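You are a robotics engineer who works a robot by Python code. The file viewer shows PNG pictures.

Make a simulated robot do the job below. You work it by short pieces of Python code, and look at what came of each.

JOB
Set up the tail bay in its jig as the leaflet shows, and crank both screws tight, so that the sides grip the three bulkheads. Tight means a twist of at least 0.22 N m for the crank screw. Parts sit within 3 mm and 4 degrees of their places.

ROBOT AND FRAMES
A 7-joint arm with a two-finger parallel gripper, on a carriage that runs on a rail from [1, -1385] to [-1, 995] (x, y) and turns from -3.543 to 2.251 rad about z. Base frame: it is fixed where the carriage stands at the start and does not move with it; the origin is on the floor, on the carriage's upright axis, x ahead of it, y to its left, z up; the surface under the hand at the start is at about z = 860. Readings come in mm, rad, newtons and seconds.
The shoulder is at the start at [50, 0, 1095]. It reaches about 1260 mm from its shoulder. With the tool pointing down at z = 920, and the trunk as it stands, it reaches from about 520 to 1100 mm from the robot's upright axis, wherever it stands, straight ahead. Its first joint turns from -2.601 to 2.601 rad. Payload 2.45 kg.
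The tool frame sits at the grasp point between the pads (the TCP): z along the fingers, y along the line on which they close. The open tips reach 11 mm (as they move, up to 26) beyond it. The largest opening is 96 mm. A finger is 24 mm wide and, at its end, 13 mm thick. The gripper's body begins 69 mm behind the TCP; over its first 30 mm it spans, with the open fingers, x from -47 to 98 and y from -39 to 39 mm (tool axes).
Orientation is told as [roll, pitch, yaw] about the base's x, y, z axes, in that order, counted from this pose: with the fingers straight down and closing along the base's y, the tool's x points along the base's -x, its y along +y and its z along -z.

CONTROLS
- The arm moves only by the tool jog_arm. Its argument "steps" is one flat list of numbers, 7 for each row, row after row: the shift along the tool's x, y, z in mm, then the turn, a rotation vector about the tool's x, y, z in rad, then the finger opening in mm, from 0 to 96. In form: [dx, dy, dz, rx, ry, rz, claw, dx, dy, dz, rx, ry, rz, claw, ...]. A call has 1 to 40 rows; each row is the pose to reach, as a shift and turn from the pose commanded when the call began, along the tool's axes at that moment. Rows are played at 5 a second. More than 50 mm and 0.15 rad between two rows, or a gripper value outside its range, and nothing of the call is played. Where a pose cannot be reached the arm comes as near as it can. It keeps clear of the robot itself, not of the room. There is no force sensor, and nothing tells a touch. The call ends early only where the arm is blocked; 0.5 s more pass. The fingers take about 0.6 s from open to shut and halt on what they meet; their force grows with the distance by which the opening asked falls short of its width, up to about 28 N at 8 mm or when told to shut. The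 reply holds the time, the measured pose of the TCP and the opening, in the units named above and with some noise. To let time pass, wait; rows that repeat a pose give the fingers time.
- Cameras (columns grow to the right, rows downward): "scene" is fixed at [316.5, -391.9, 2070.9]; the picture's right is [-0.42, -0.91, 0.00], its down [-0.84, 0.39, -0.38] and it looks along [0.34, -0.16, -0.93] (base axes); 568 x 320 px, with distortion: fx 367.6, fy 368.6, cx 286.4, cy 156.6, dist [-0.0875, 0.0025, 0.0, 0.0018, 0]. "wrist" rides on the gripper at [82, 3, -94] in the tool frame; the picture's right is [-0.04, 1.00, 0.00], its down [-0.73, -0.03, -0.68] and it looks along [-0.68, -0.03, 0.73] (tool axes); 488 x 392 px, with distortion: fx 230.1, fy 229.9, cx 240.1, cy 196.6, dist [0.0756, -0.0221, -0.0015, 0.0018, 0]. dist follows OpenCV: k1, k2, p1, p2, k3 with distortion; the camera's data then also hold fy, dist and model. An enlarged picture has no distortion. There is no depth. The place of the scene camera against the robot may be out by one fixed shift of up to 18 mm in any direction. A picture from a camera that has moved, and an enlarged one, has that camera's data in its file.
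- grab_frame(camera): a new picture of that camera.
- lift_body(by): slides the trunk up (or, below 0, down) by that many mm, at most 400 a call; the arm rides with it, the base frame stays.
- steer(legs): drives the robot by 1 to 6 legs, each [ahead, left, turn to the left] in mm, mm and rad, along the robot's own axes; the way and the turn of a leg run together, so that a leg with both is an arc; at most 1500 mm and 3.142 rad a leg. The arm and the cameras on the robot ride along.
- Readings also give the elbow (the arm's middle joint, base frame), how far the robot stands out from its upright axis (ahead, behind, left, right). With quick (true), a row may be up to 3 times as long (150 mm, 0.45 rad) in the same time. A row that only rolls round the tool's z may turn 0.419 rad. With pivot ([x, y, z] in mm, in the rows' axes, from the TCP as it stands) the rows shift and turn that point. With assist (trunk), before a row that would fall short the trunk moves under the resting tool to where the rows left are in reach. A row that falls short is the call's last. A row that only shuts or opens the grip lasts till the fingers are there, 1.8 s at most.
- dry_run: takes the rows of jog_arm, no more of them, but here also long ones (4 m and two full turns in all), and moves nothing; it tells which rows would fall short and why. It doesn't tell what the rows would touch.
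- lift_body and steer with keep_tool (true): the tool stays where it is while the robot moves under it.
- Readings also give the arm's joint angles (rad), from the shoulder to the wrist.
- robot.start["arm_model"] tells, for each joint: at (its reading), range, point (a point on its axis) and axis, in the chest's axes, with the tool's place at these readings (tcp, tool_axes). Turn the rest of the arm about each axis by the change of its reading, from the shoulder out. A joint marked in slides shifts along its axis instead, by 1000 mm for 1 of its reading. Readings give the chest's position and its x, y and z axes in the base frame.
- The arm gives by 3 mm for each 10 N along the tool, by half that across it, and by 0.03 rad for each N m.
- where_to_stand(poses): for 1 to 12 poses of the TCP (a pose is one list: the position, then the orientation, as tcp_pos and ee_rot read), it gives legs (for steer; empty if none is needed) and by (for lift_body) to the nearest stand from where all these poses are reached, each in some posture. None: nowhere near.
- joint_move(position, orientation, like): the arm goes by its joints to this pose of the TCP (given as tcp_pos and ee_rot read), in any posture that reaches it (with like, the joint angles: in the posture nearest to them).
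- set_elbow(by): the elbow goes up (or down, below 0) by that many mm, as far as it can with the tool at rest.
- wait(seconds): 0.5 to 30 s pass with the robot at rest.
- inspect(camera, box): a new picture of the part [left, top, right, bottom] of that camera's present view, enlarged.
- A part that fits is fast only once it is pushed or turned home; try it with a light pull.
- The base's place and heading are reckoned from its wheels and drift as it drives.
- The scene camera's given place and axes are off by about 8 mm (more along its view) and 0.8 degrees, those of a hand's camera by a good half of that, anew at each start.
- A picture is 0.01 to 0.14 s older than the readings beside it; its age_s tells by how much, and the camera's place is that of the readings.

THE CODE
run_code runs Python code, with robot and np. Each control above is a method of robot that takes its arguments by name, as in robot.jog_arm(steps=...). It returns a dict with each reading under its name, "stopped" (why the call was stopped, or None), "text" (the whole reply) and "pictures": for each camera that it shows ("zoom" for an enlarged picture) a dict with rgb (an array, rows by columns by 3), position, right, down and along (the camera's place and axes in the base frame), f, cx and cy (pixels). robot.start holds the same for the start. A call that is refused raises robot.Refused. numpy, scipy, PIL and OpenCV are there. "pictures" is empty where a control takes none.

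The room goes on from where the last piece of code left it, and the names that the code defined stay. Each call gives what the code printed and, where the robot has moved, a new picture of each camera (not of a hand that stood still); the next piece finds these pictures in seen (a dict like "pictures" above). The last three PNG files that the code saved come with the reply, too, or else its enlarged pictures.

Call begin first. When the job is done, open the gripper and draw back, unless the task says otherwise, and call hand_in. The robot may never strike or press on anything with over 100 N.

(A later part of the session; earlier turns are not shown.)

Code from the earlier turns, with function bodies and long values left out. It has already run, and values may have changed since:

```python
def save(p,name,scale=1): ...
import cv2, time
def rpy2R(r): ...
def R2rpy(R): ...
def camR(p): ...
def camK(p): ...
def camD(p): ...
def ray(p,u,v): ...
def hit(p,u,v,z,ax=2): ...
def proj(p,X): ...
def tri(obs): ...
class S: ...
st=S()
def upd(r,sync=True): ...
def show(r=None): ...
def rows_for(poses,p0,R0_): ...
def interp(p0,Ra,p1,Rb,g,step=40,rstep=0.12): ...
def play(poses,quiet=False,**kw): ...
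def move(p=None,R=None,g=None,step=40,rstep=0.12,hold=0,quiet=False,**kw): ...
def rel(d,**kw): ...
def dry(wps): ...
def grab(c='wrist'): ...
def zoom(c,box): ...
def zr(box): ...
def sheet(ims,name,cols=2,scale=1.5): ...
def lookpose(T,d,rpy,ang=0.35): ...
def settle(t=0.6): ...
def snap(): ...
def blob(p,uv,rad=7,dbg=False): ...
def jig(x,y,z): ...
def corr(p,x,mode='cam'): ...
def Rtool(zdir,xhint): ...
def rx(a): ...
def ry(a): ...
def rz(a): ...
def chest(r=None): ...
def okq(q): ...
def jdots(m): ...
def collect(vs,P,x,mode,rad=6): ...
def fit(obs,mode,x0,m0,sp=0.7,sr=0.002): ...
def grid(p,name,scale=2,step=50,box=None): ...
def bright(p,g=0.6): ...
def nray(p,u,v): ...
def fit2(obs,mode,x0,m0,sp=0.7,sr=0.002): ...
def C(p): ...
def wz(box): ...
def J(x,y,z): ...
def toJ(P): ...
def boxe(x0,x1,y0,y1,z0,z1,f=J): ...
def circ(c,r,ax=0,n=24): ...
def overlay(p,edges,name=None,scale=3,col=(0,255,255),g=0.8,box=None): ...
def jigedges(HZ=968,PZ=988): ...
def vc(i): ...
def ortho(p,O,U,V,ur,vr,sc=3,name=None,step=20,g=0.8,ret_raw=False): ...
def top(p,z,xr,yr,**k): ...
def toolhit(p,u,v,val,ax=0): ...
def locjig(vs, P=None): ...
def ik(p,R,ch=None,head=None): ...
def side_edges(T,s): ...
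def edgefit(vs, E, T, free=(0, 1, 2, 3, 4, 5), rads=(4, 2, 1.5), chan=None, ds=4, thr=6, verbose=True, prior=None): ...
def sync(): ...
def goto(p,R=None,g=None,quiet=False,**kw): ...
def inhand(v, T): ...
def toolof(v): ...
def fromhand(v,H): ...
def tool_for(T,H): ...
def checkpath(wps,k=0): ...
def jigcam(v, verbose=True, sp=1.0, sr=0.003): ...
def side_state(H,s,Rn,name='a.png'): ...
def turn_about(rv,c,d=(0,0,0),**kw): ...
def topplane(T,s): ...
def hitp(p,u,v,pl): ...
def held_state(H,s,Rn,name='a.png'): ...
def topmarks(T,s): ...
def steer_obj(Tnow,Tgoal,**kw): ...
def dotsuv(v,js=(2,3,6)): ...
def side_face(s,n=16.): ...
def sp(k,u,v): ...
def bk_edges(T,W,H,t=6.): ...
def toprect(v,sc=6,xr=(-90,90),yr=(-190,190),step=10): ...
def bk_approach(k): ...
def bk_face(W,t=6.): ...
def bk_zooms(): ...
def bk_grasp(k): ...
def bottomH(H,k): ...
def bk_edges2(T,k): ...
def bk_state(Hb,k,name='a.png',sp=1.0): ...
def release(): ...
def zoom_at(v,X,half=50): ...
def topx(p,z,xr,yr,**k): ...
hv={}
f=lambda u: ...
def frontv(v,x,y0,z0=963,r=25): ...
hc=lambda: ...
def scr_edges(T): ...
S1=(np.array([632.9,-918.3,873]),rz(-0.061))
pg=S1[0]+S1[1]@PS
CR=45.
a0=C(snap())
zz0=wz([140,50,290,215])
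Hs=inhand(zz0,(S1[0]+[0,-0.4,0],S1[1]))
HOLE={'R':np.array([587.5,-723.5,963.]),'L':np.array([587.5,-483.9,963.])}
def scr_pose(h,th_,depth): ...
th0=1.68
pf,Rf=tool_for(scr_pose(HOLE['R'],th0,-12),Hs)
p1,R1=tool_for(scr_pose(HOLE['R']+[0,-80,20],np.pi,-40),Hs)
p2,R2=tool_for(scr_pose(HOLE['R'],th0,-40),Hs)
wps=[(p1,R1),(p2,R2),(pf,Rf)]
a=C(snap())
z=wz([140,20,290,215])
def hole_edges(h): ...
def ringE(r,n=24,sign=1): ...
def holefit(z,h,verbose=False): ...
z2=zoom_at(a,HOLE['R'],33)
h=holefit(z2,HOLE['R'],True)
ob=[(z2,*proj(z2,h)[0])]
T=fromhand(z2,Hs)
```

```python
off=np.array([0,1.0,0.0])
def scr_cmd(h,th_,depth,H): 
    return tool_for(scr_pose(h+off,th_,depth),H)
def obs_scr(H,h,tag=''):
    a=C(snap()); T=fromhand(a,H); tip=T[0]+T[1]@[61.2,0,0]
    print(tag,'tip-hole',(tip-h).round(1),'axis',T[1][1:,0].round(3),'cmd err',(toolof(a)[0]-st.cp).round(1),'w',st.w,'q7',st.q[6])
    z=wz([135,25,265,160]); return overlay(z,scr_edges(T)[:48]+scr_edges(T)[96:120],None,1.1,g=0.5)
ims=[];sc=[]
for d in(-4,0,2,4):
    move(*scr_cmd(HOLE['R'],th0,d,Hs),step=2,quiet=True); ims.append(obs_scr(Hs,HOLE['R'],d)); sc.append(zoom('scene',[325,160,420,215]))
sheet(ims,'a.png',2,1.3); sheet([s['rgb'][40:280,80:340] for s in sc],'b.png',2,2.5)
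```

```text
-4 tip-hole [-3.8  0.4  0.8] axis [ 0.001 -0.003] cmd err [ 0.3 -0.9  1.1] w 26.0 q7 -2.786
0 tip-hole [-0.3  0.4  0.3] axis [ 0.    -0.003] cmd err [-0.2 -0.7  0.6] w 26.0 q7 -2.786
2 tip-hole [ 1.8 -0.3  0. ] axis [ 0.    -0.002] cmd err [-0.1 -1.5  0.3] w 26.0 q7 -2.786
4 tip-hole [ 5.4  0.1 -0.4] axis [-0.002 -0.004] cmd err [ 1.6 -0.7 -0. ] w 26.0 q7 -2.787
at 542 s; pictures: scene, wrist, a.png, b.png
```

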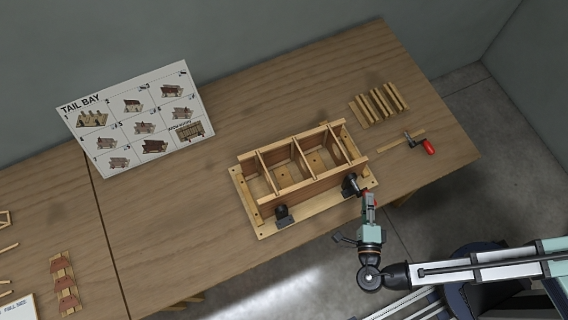

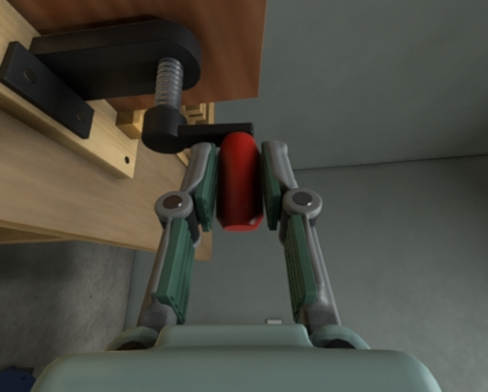

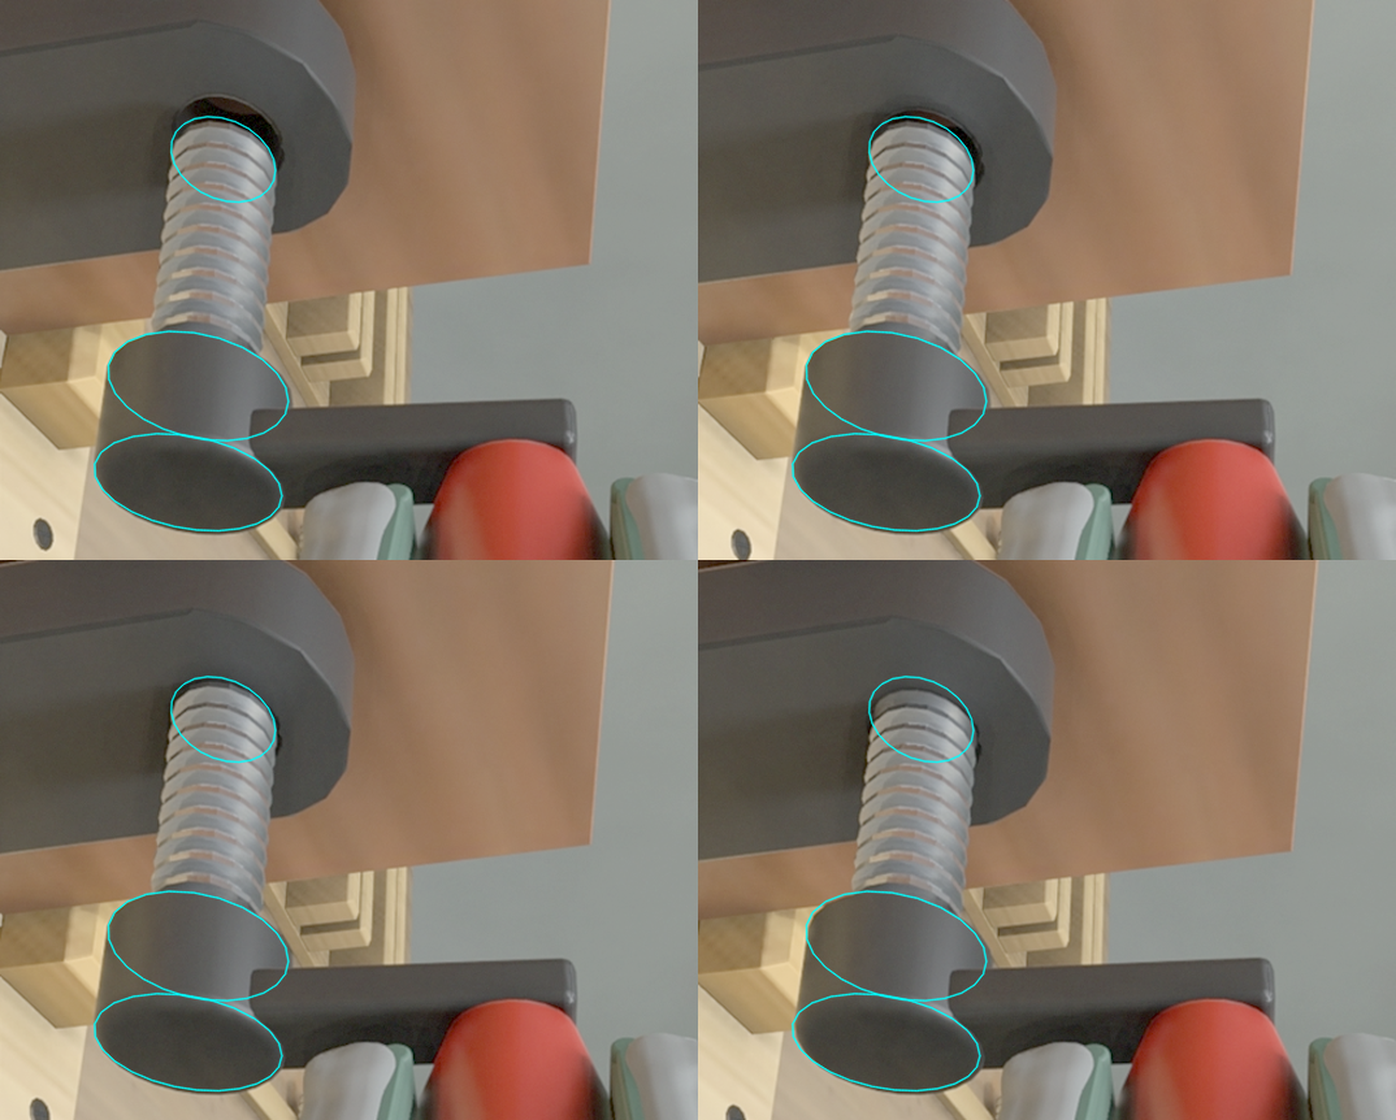

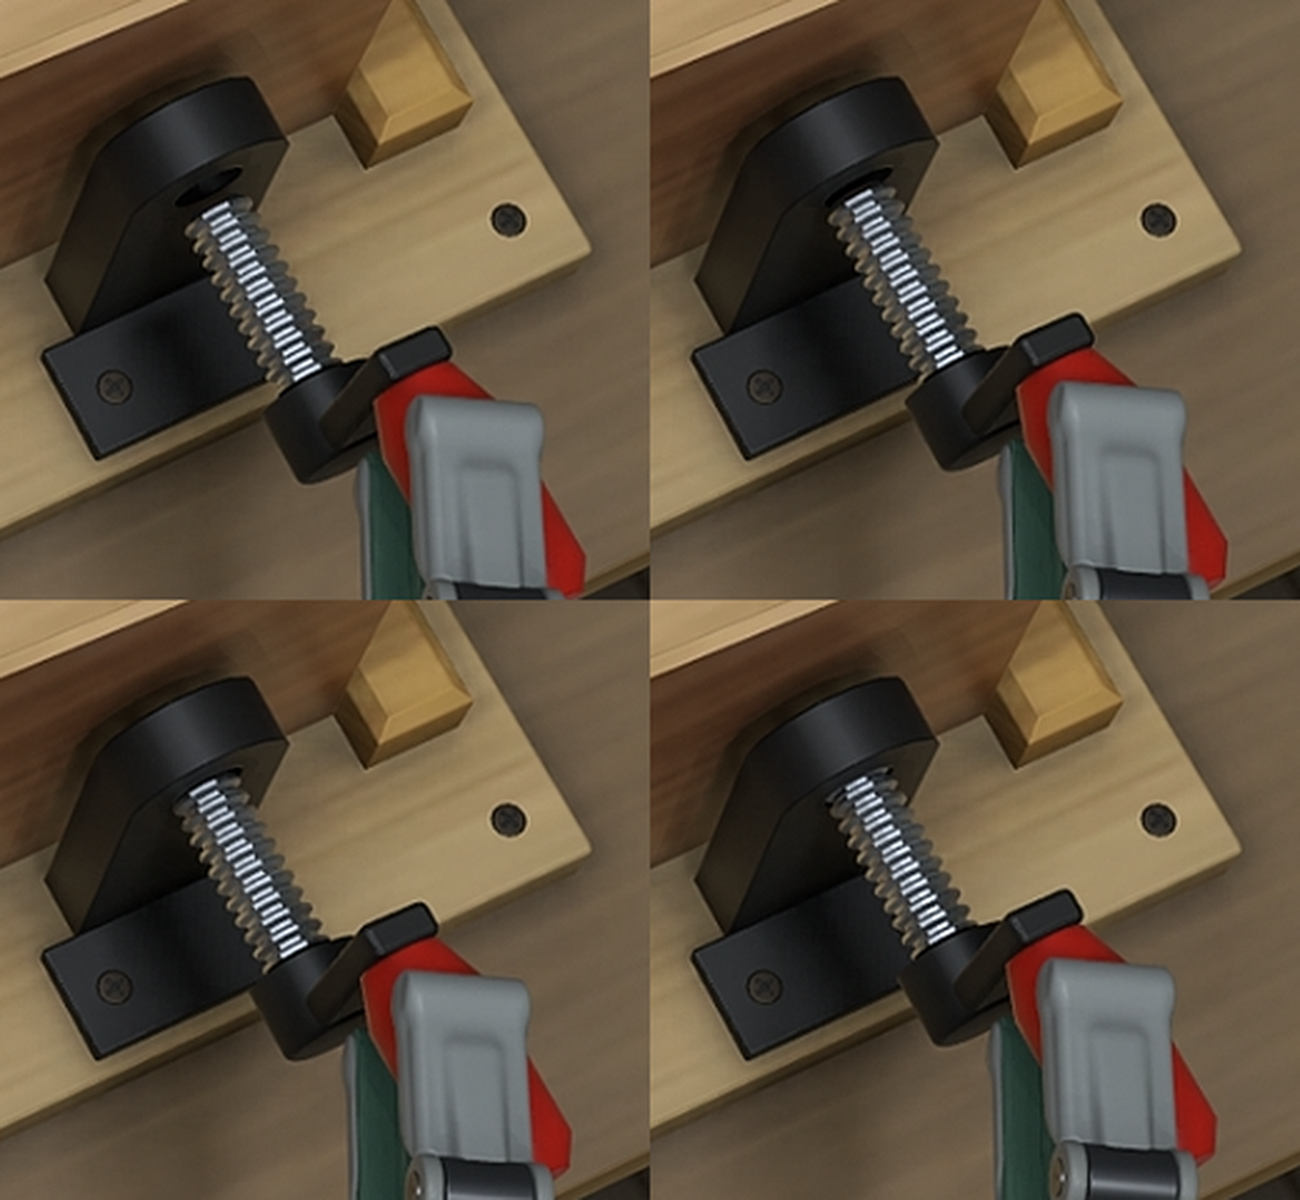

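```python
ims=ims[-1:];sc=sc[-1:]
for d in(5.5,7):
    move(*scr_cmd(HOLE['R'],th0,d,Hs),step=1,quiet=True); ims.append(obs_scr(Hs,HOLE['R'],d)); sc.append(zoom('scene',[325,160,420,215]))
def track(s0,s1,box):
    t=cv2.cvtColor(s0['rgb'],cv2.COLOR_RGB2GRAY)[box[1]:box[3],box[0]:box[2]]; g=cv2.cvtColor(s1['rgb'],cv2.COLOR_RGB2GRAY)
    m=cv2.matchTemplate(g,t,cv2.TM_CCOEFF_NORMED); j,i=np.unravel_index(m.argmax(),m.shape)
    sub=lambda a,b,c:0.5*(a-c)/(a-2*b+c)
    return np.array([i+sub(*m[j,i-1:i+2]),j+sub(*m[j-1:j+2,i])])-box[:2],m.max()
for s in sc[1:]:
    d,q=track(sc[0],s,[175,170,215,225]); c=np.array([195,197]); print(hit(s,*(c+d),963)-hit(sc[0],*c,963),q)
sheet(ims,'a.png',3,1.1); sheet([s['rgb'][40:280,80:340] for s in sc],'b.png',3,2.2)
```

```text
5.5 tip-hole [ 5.3  0.1 -0.5] axis [-0.002 -0.005] cmd err [ 0.1 -0.6  0. ] w 26.0 q7 -2.789
7 tip-hole [ 5.3  0.  -0.4] axis [-0.004 -0.005] cmd err [-1.4 -0.5  0. ] w 26.0 q7 -2.789
[0.004 0.013 0.   ] 0.9988316
[0.02  0.021 0.   ] 0.99755037
at 545 s; pictures: scene, wrist, a.png, b.png
```

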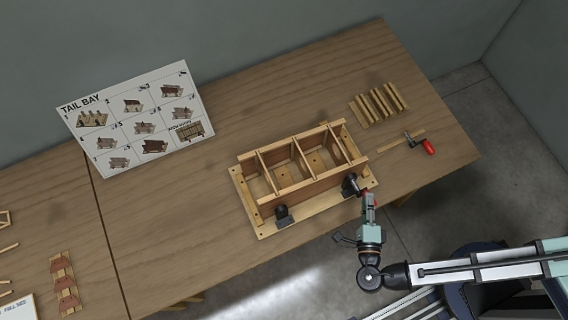

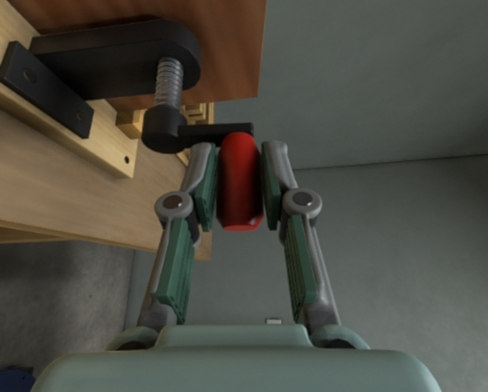

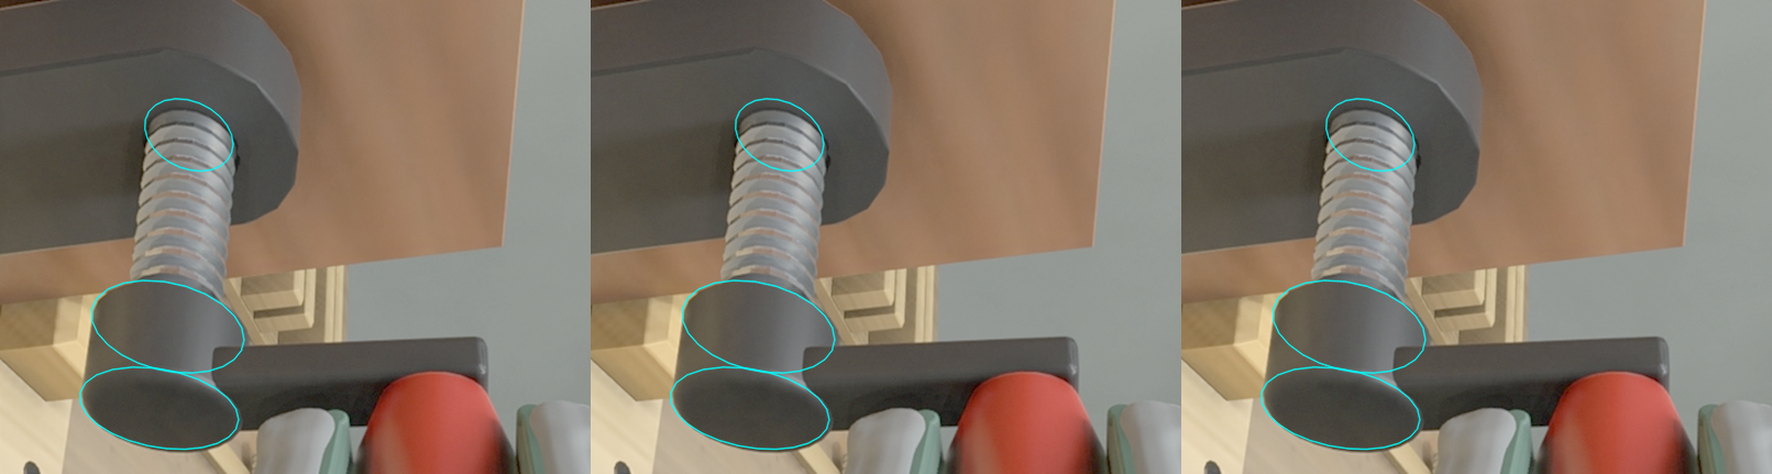

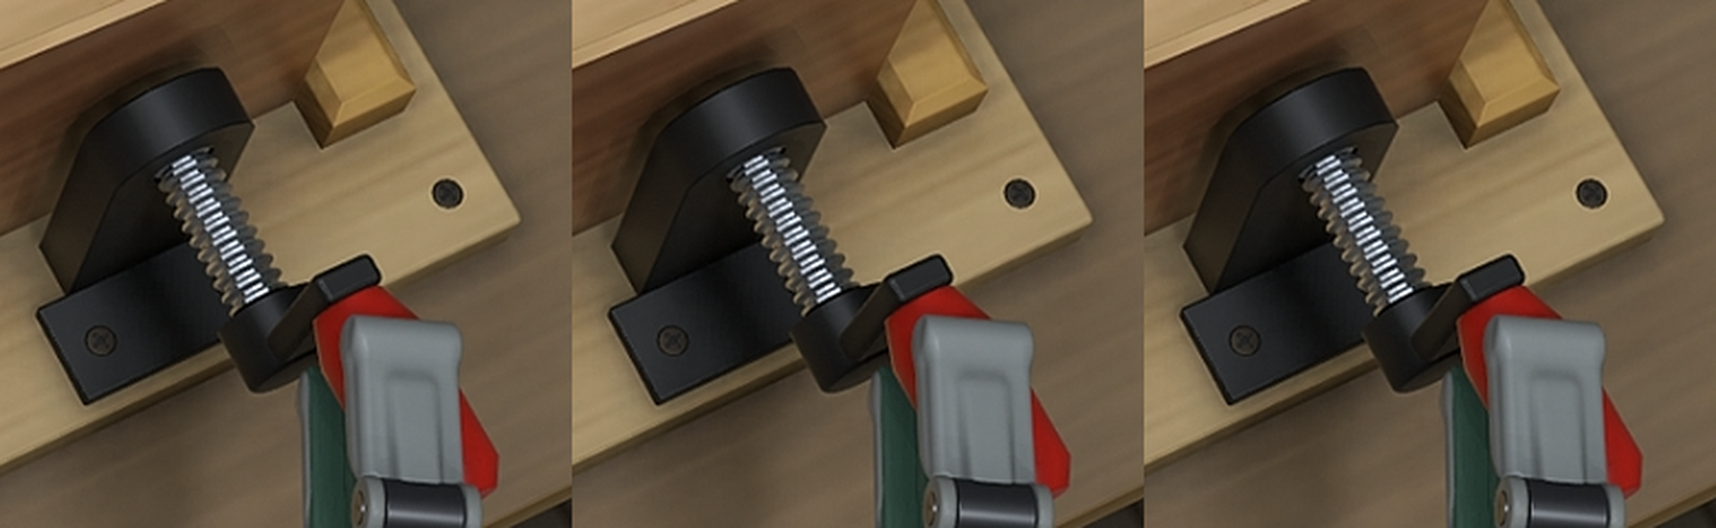

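```python
PITCH=4.0
def stroke(h,H,t0,t1,d0,dt=0.08,g=0):
    n=max(1,int(np.ceil(abs(t1-t0)/dt)))
    ps=[(*scr_cmd(h,t,d0+(t-t0)*PITCH/(2*np.pi),H),g) for t in np.linspace(t0,t1,n+1)[1:]]
    r=play(ps,quiet=True); return d0+(t1-t0)*PITCH/(2*np.pi),r
dep=6.0; thc=th0
move(*scr_cmd(HOLE['R'],thc,dep,Hs),quiet=True)
ims=[];sc=[]
for i in range(2):
    dep,r=stroke(HOLE['R'],Hs,thc,thc+0.9,dep); thc+=0.9
    ims.append(obs_scr(Hs,HOLE['R'],'th %.2f dep %.1f'%(thc,dep))); sc.append(zoom('scene',[325,160,420,215]))
    if r['stopped']: break
sheet(ims,'a.png',2,1.3); sheet([s['rgb'][40:280,80:340] for s in sc],'b.png',2,2.5)
```

```text
th 2.58 dep 6.6 tip-hole [ 5.9 -1.1  1.5] axis [ 0.001 -0.002] cmd err [-0.5 -2.2  1.7] w 26.0 q7 -2.077
th 3.48 dep 7.1 tip-hole [ 5.  -1.1  1.5] axis [0.001 0.002] cmd err [-2.1 -2.2  1.4] w 26.0 q7 -1.23
at 552 s; pictures: scene, wrist, a.png, b.png
```

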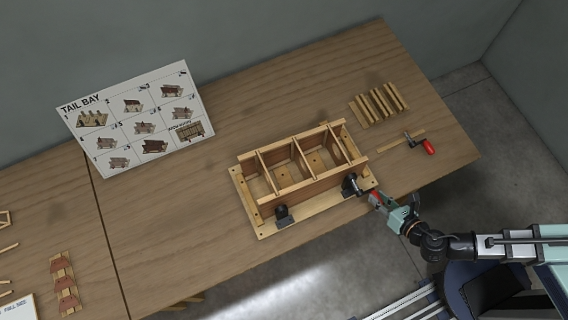

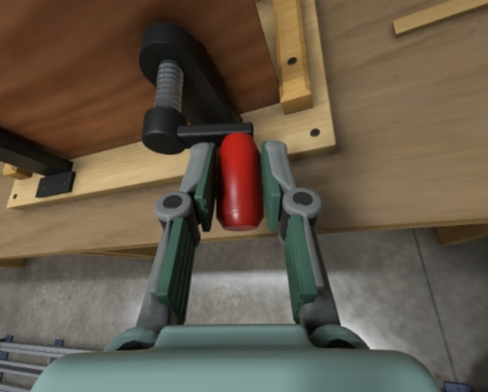

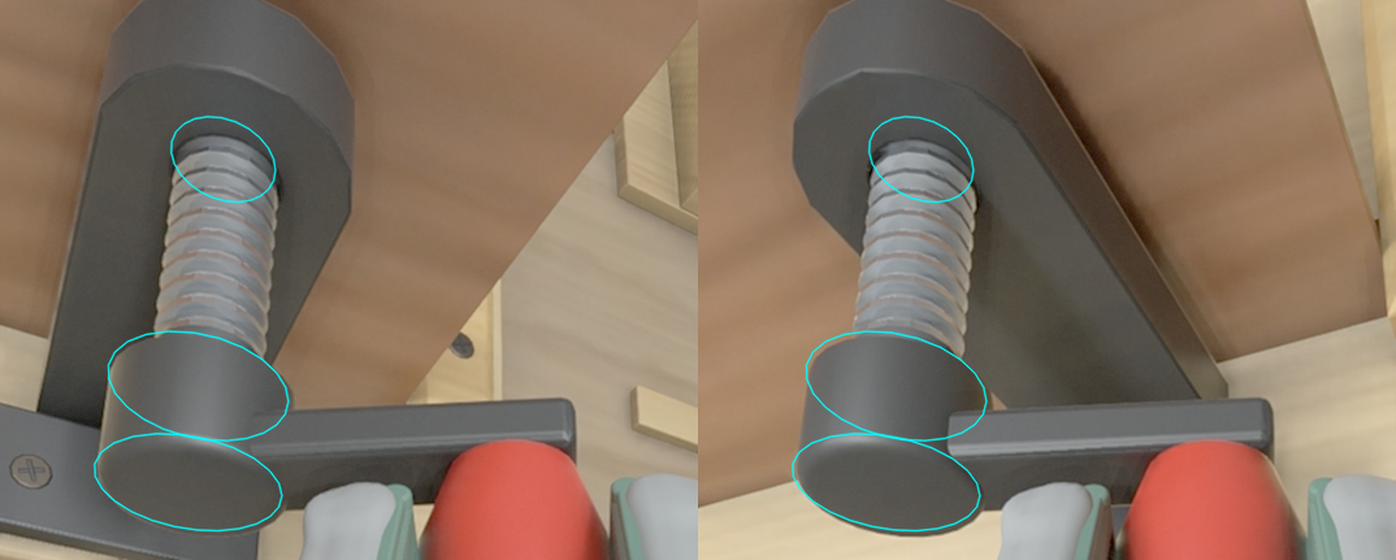

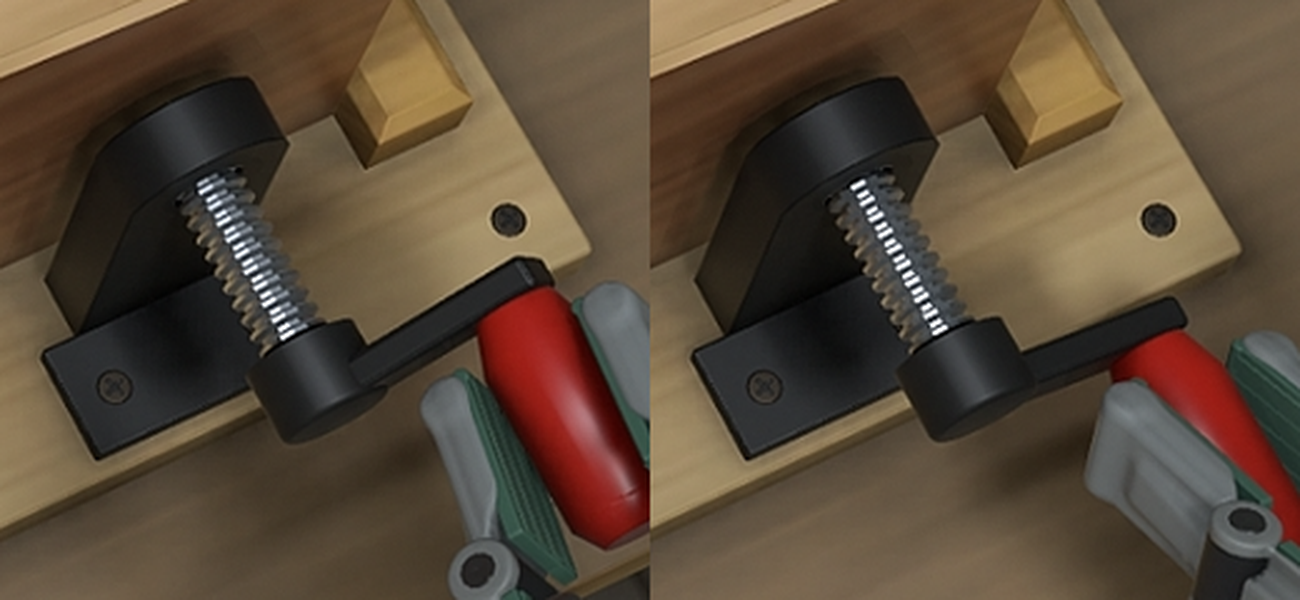

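```python
sc0=sc[-1]; ims=[];sc=[]
for i in range(4):
    dep,r=stroke(HOLE['R'],Hs,thc,thc+0.91,dep); thc+=0.91
    ims.append(obs_scr(Hs,HOLE['R'],'th %.2f dep %.1f'%(thc,dep))); sc.append(zoom('scene',[325,160,420,215]))
    if r['stopped']: break
sheet(ims,'a.png',2,1.3); sheet([s['rgb'][40:280,80:340] for s in sc],'b.png',2,2.5)
```

```text
th 4.39 dep 7.7 tip-hole [ 6.4 -1.7 -0.3] axis [-0.003 -0.   ] cmd err [-1.4 -2.2 -0.4] w 26.0 q7 0.304
th 5.30 dep 8.3 tip-hole [ 7.1 -1.2 -0.4] axis [-0.004 -0.006] cmd err [-1.4 -1.3  0.3] w 26.0 q7 1.45
th 6.21 dep 8.9 tip-hole [ 7.6 -0.9 -0. ] axis [ 0.001 -0.004] cmd err [-1.3 -2.   0.4] w 26.0 q7 2.143
th 7.12 dep 9.5 tip-hole [ 8.1 -0.7  0.5] axis [ 0.004 -0.003] cmd err [-1.4 -2.1  0.7] w 26.0 q7 2.822
at 566 s; pictures: scene, wrist, a.png, b.png
```

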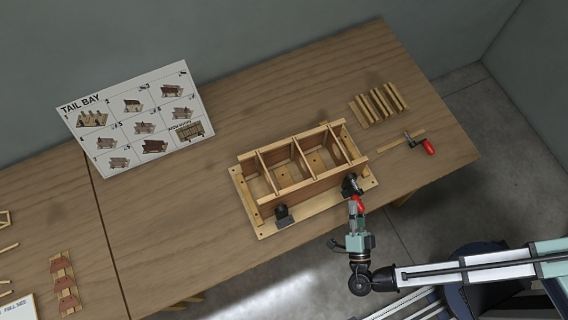

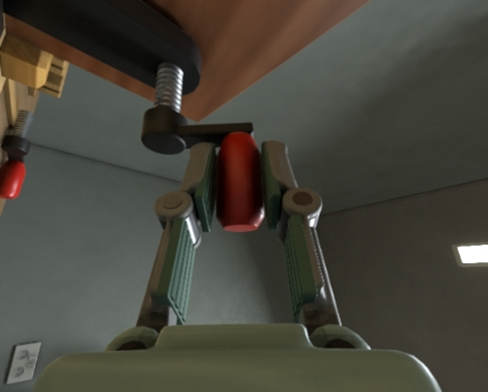

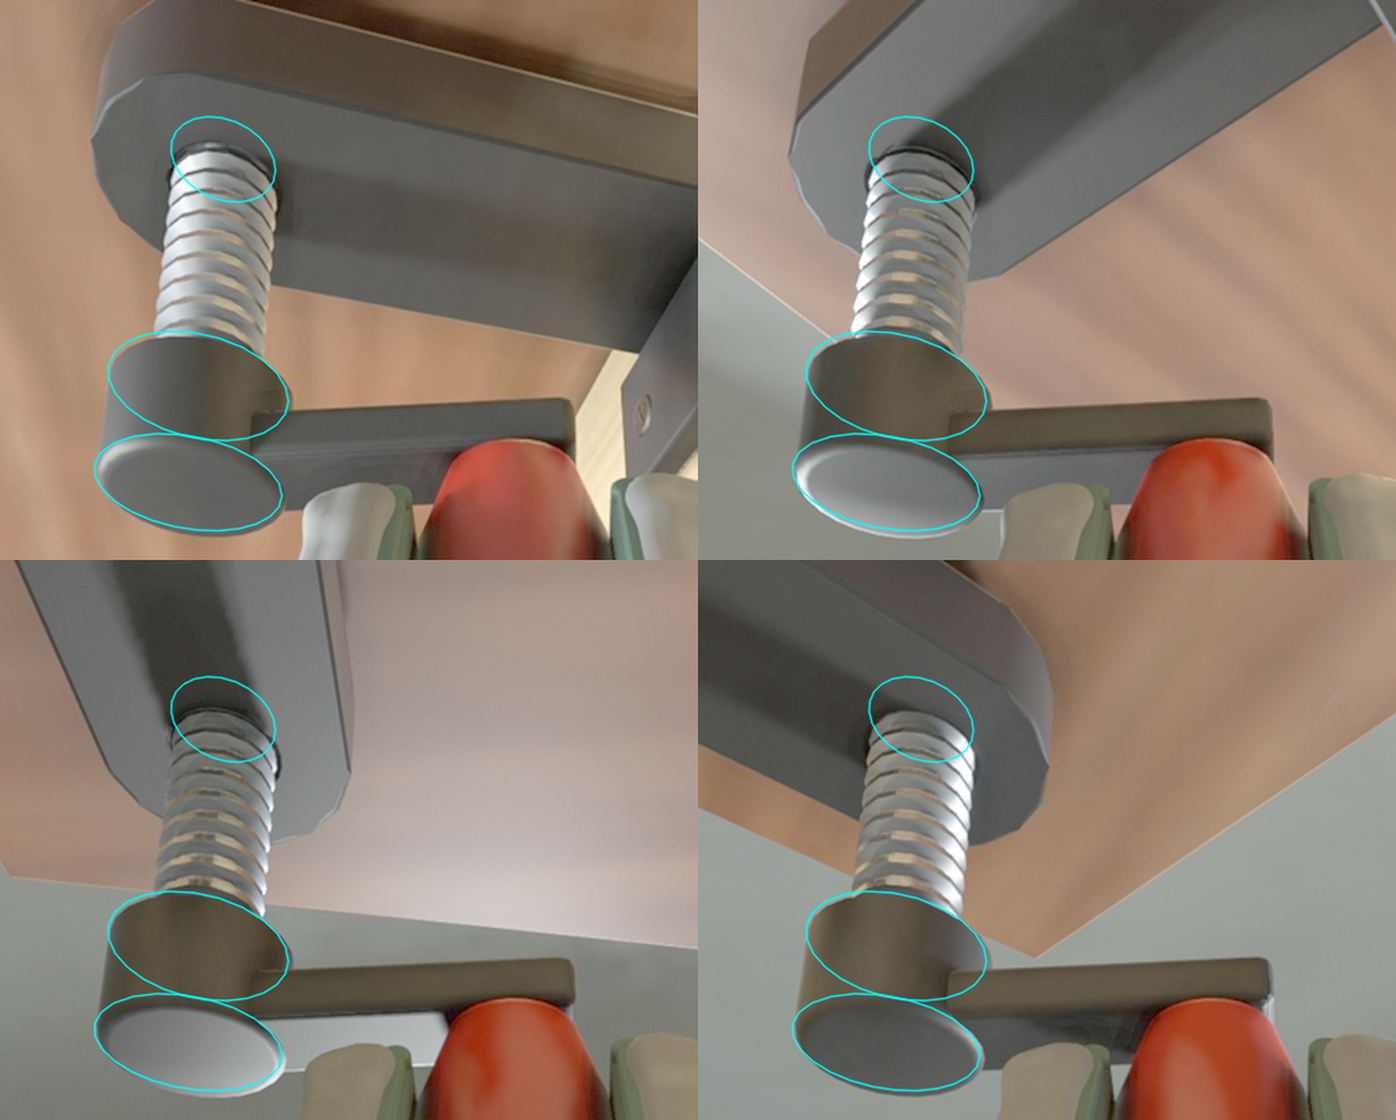

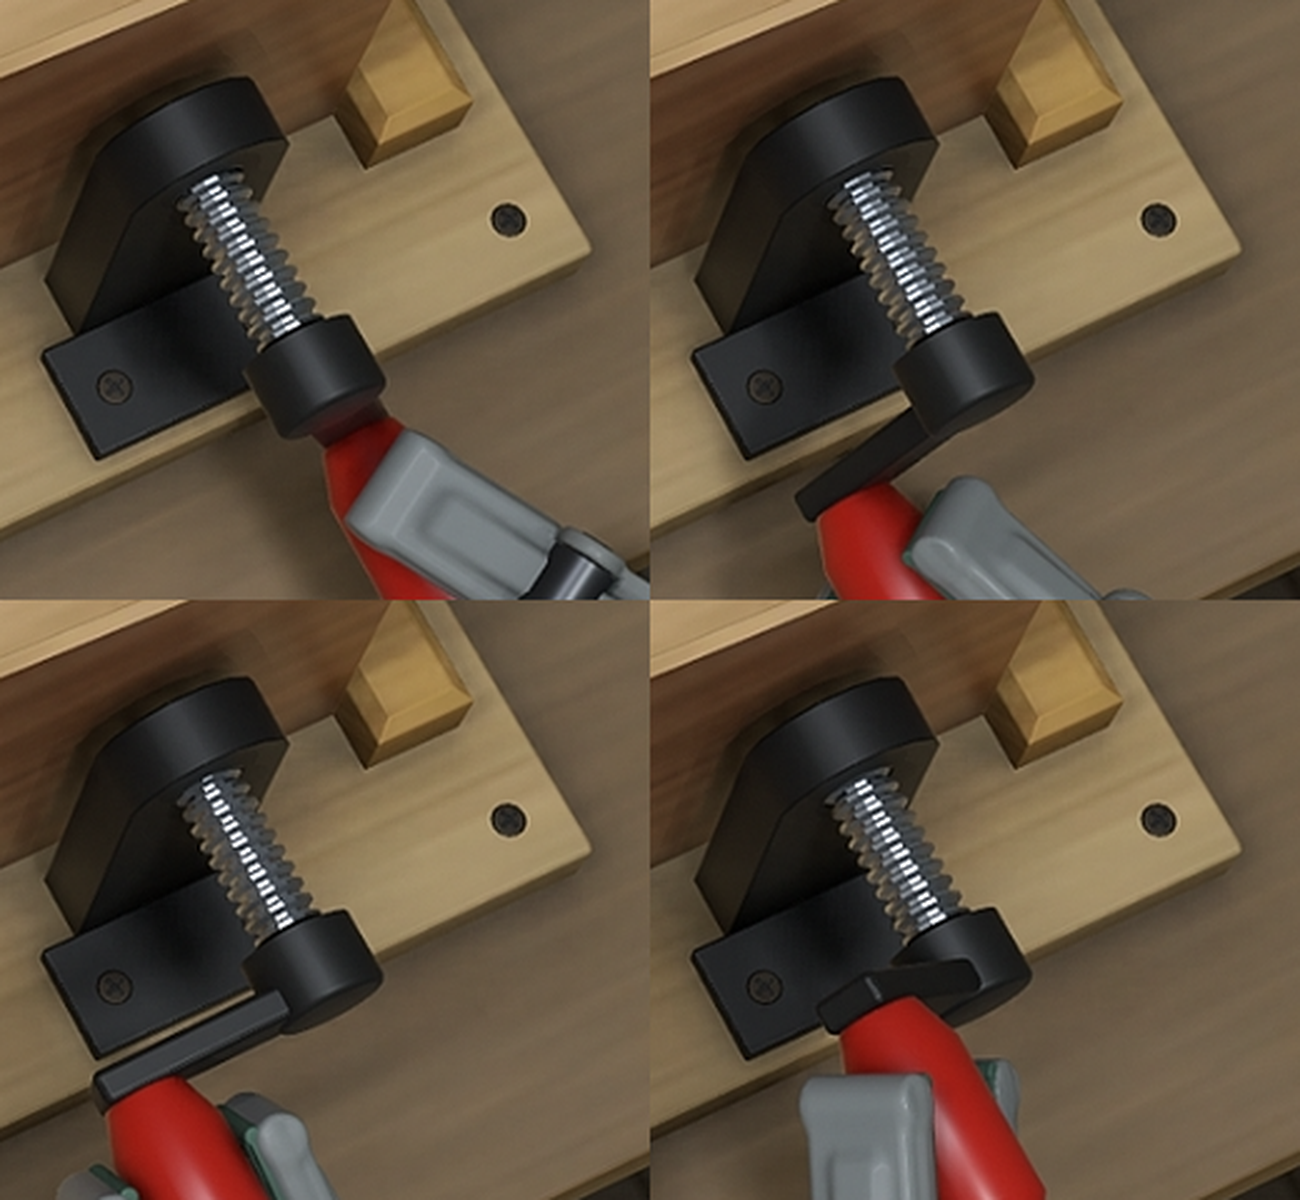

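```python
s0=zoom('scene',[325,160,420,215])
for d in(7.7,6.2,5.0):
    move(*scr_cmd(HOLE['R'],thc,d,Hs),step=1,quiet=True); obs_scr(Hs,HOLE['R'],d); s=zoom('scene',[325,160,420,215])
    dd,q=track(s0,s,[165,160,235,205]); c=np.array([200,180]); print(hit(s,*(c+dd),963)-hit(s0,*c,963),q)
move(*scr_cmd(HOLE['R'],thc,7.7,Hs),step=1)
```

```text
7.7 tip-hole [ 8.1 -0.7  0.5] axis [ 0.005 -0.003] cmd err [ 0.2 -2.1  0.8] w 26.0 q7 2.824
[-0.012 -0.023  0.   ] 0.998113
6.2 tip-hole [ 8.4 -1.3 -0.1] axis [ 0.005 -0.005] cmd err [ 2.1 -2.8  0.4] w 26.0 q7 2.824
[-0.011 -0.027  0.   ] 0.9973362
5.0 tip-hole [ 8.4 -1.2 -0.2] axis [ 0.006 -0.005] cmd err [ 3.3 -2.8  0.3] w 26.0 q7 2.826
[-0.035 -0.038 -0.   ] 0.9959884
t 570.4 p [498.9, -686.6, 990.1] rot [1.967, -0.633, -2.185] w 26.0 q [-1.216, 1.197, 0.155, 0.155, -1.866, -1.691, 2.824] stop None err [ 0.3 -2.9  1.5] [0.001 0.006 0.006]
at 570 s; pictures: scene, wrist, 739_zoom.png, 743_zoom.png, 744_zoom.png
```

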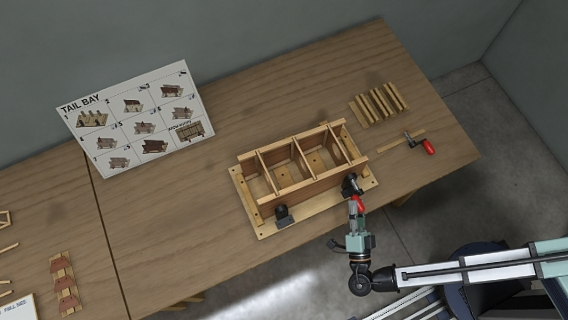

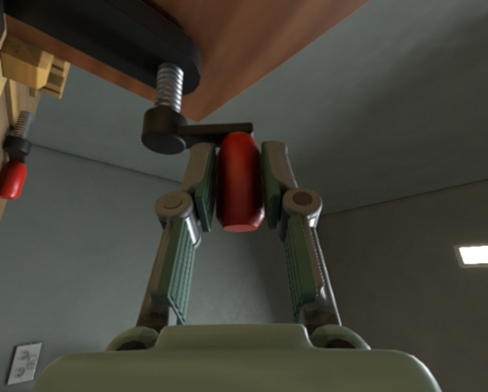

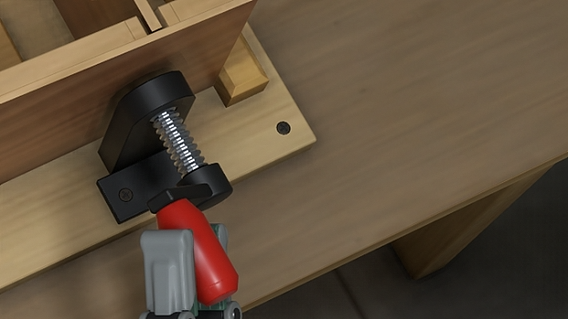

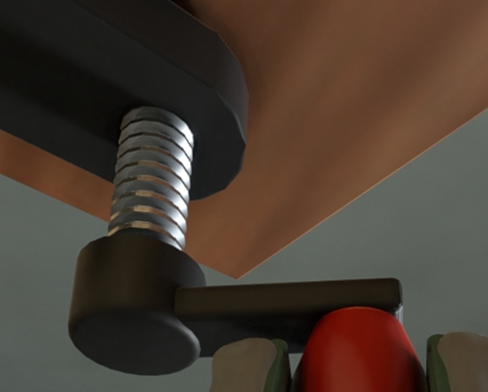

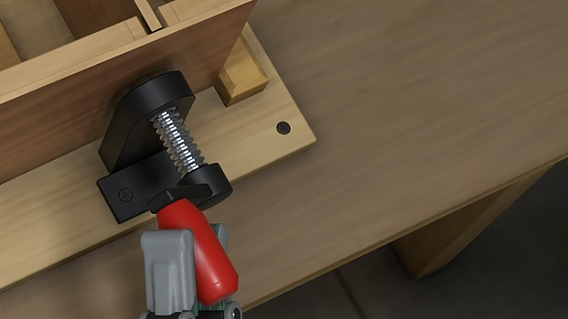

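```python
off=np.array([0,0.0,0.2])
move(*scr_cmd(HOLE['R'],thc,7.9,Hs),quiet=True)
s0=zoom('scene',[325,160,420,215])
move(g=30,hold=2,quiet=True); move(g=50,hold=2,quiet=True); settle(1.5); show()
s=zoom('scene',[325,160,420,215]); a=C(snap())
sheet([s0,s],'a.png',2,1.5)
overlay(a,scr_edges(scr_pose(HOLE['R']+[0,-0.7,0],thc,8.1)),'b.png',4,box=(120,30,320,250),g=0.6);
```

```text
t 574.5 p [497.5, -685.2, 989.9] rot [1.969, -0.63, -2.193] w 50.2 q [-1.218, 1.199, 0.155, 0.155, -1.862, -1.7, 2.82] stop None err [-1.3 -0.5  1.1] [ 0.002  0.003 -0.   ]
at 575 s; pictures: scene, wrist, a.png, b.png
```

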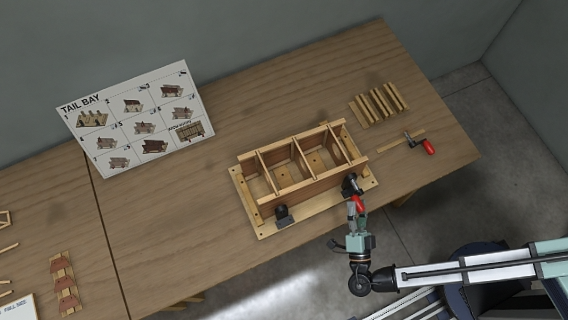

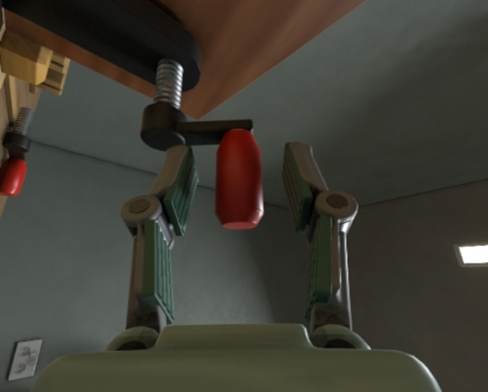

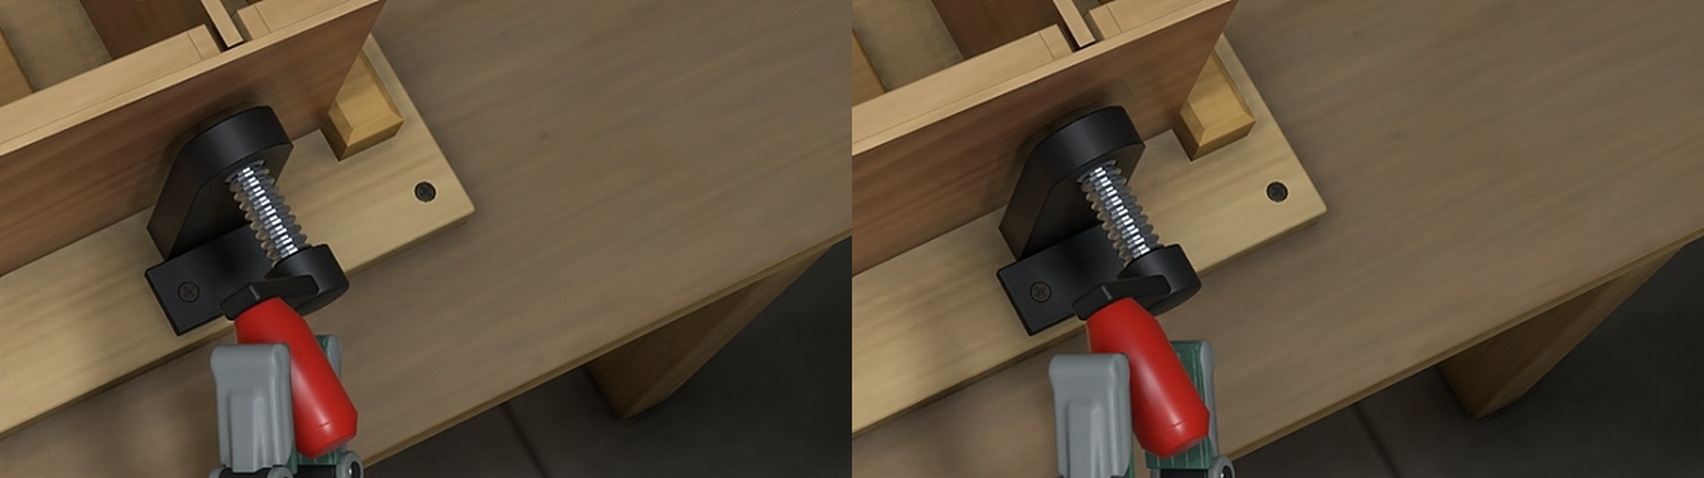

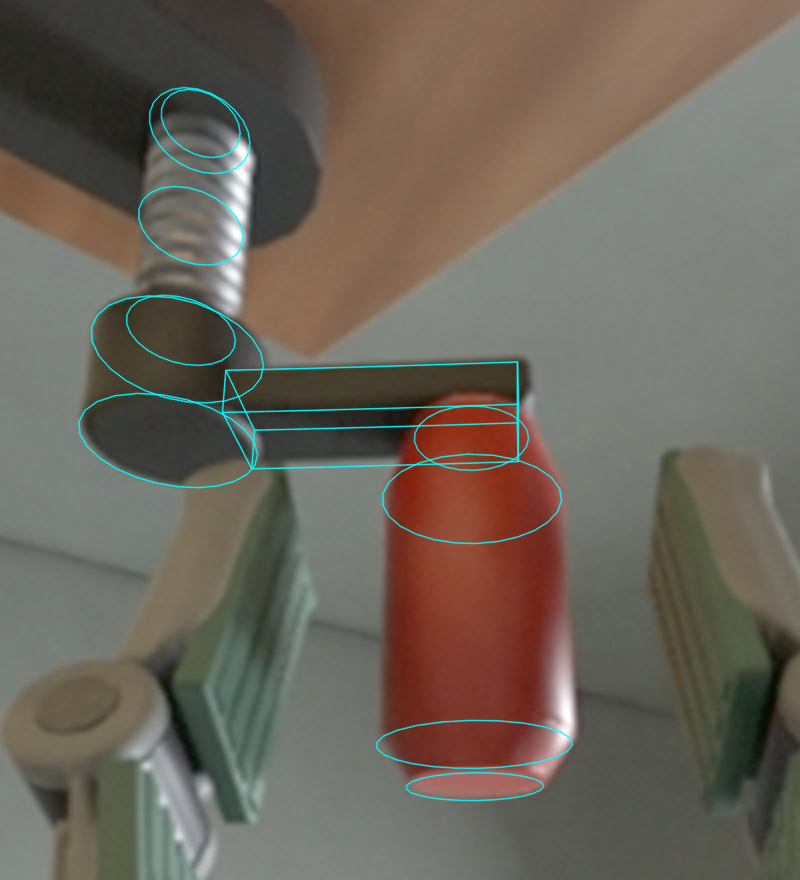

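```python
RX=Rtool([1,0,0],[0,0,1])
def hpose(h,th_,dep,rho): return h+off+np.array([dep-61.2-34.5,CR*np.cos(th_),CR*np.sin(th_)]),rx(rho)@RX
def q7of(h,th_,dep,rho): return ik(*hpose(h,th_,dep,rho))[0][5]
def rho_for(h,th_,dep,q7):
    wr=lambda t:(t+np.pi)%(2*np.pi)-np.pi
    return wr(q7-q7of(h,th_,dep,0.0))
def cur_rho(h,th_,dep):
    # roll of the commanded pose, unwrapped to agree with joint 7
    M=st.cR@RX.T; r=np.arctan2(M[2,1]-M[1,2],M[1,1]+M[2,2]); want=st.q[6]-q7of(h,th_,dep,0.0)
    return r+2*np.pi*np.round((want-r)/(2*np.pi))
def roll_to(h,th_,dep,q7,g=48):
    r0=cur_rho(h,th_,dep); r1=q7-q7of(h,th_,dep,0.0)
    n=max(1,int(np.ceil(abs(r1-r0)/0.14)))
    play([(*hpose(h,th_,dep,r),g) for r in np.linspace(r0,r1,n+1)[1:]],quiet=True); return r1
h=HOLE['R']; thc=7.09; dep=8.1
rho=thc-np.pi
print(ik(*hpose(h,thc,dep,rho))[0])
move(*hpose(h,thc,dep,rho),rstep=0.08,step=10)
rho=roll_to(h,thc,dep,-2.85); a=C(snap()); show()
overlay(a,scr_edges(scr_pose(h+[0,-0.7,0],thc,dep)),'a.png',3,g=0.6);
```

```text
[ -1.206   1.255 665.46   -1.693  -1.214   2.715]
t 577.1 p [498.4, -692.9, 996.0] rot [1.566, -0.769, -1.57] w 50.2 q [-1.208, 1.257, 0.101, 0.101, -1.689, -1.215, 2.709] stop None err [-1.5 -0.5  0.3] [-0.005  0.003 -0.003]
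t 586.2 p [498.8, -693.0, 996.1] rot [1.572, -0.048, -1.569] w 47.9 q [-1.206, 1.257, 0.101, 0.101, -1.691, -1.215, -2.854] stop None err [-1.1 -0.6  0.4] [-0.002 -0.001  0.002]
at 586 s; pictures: scene, wrist, a.png
```

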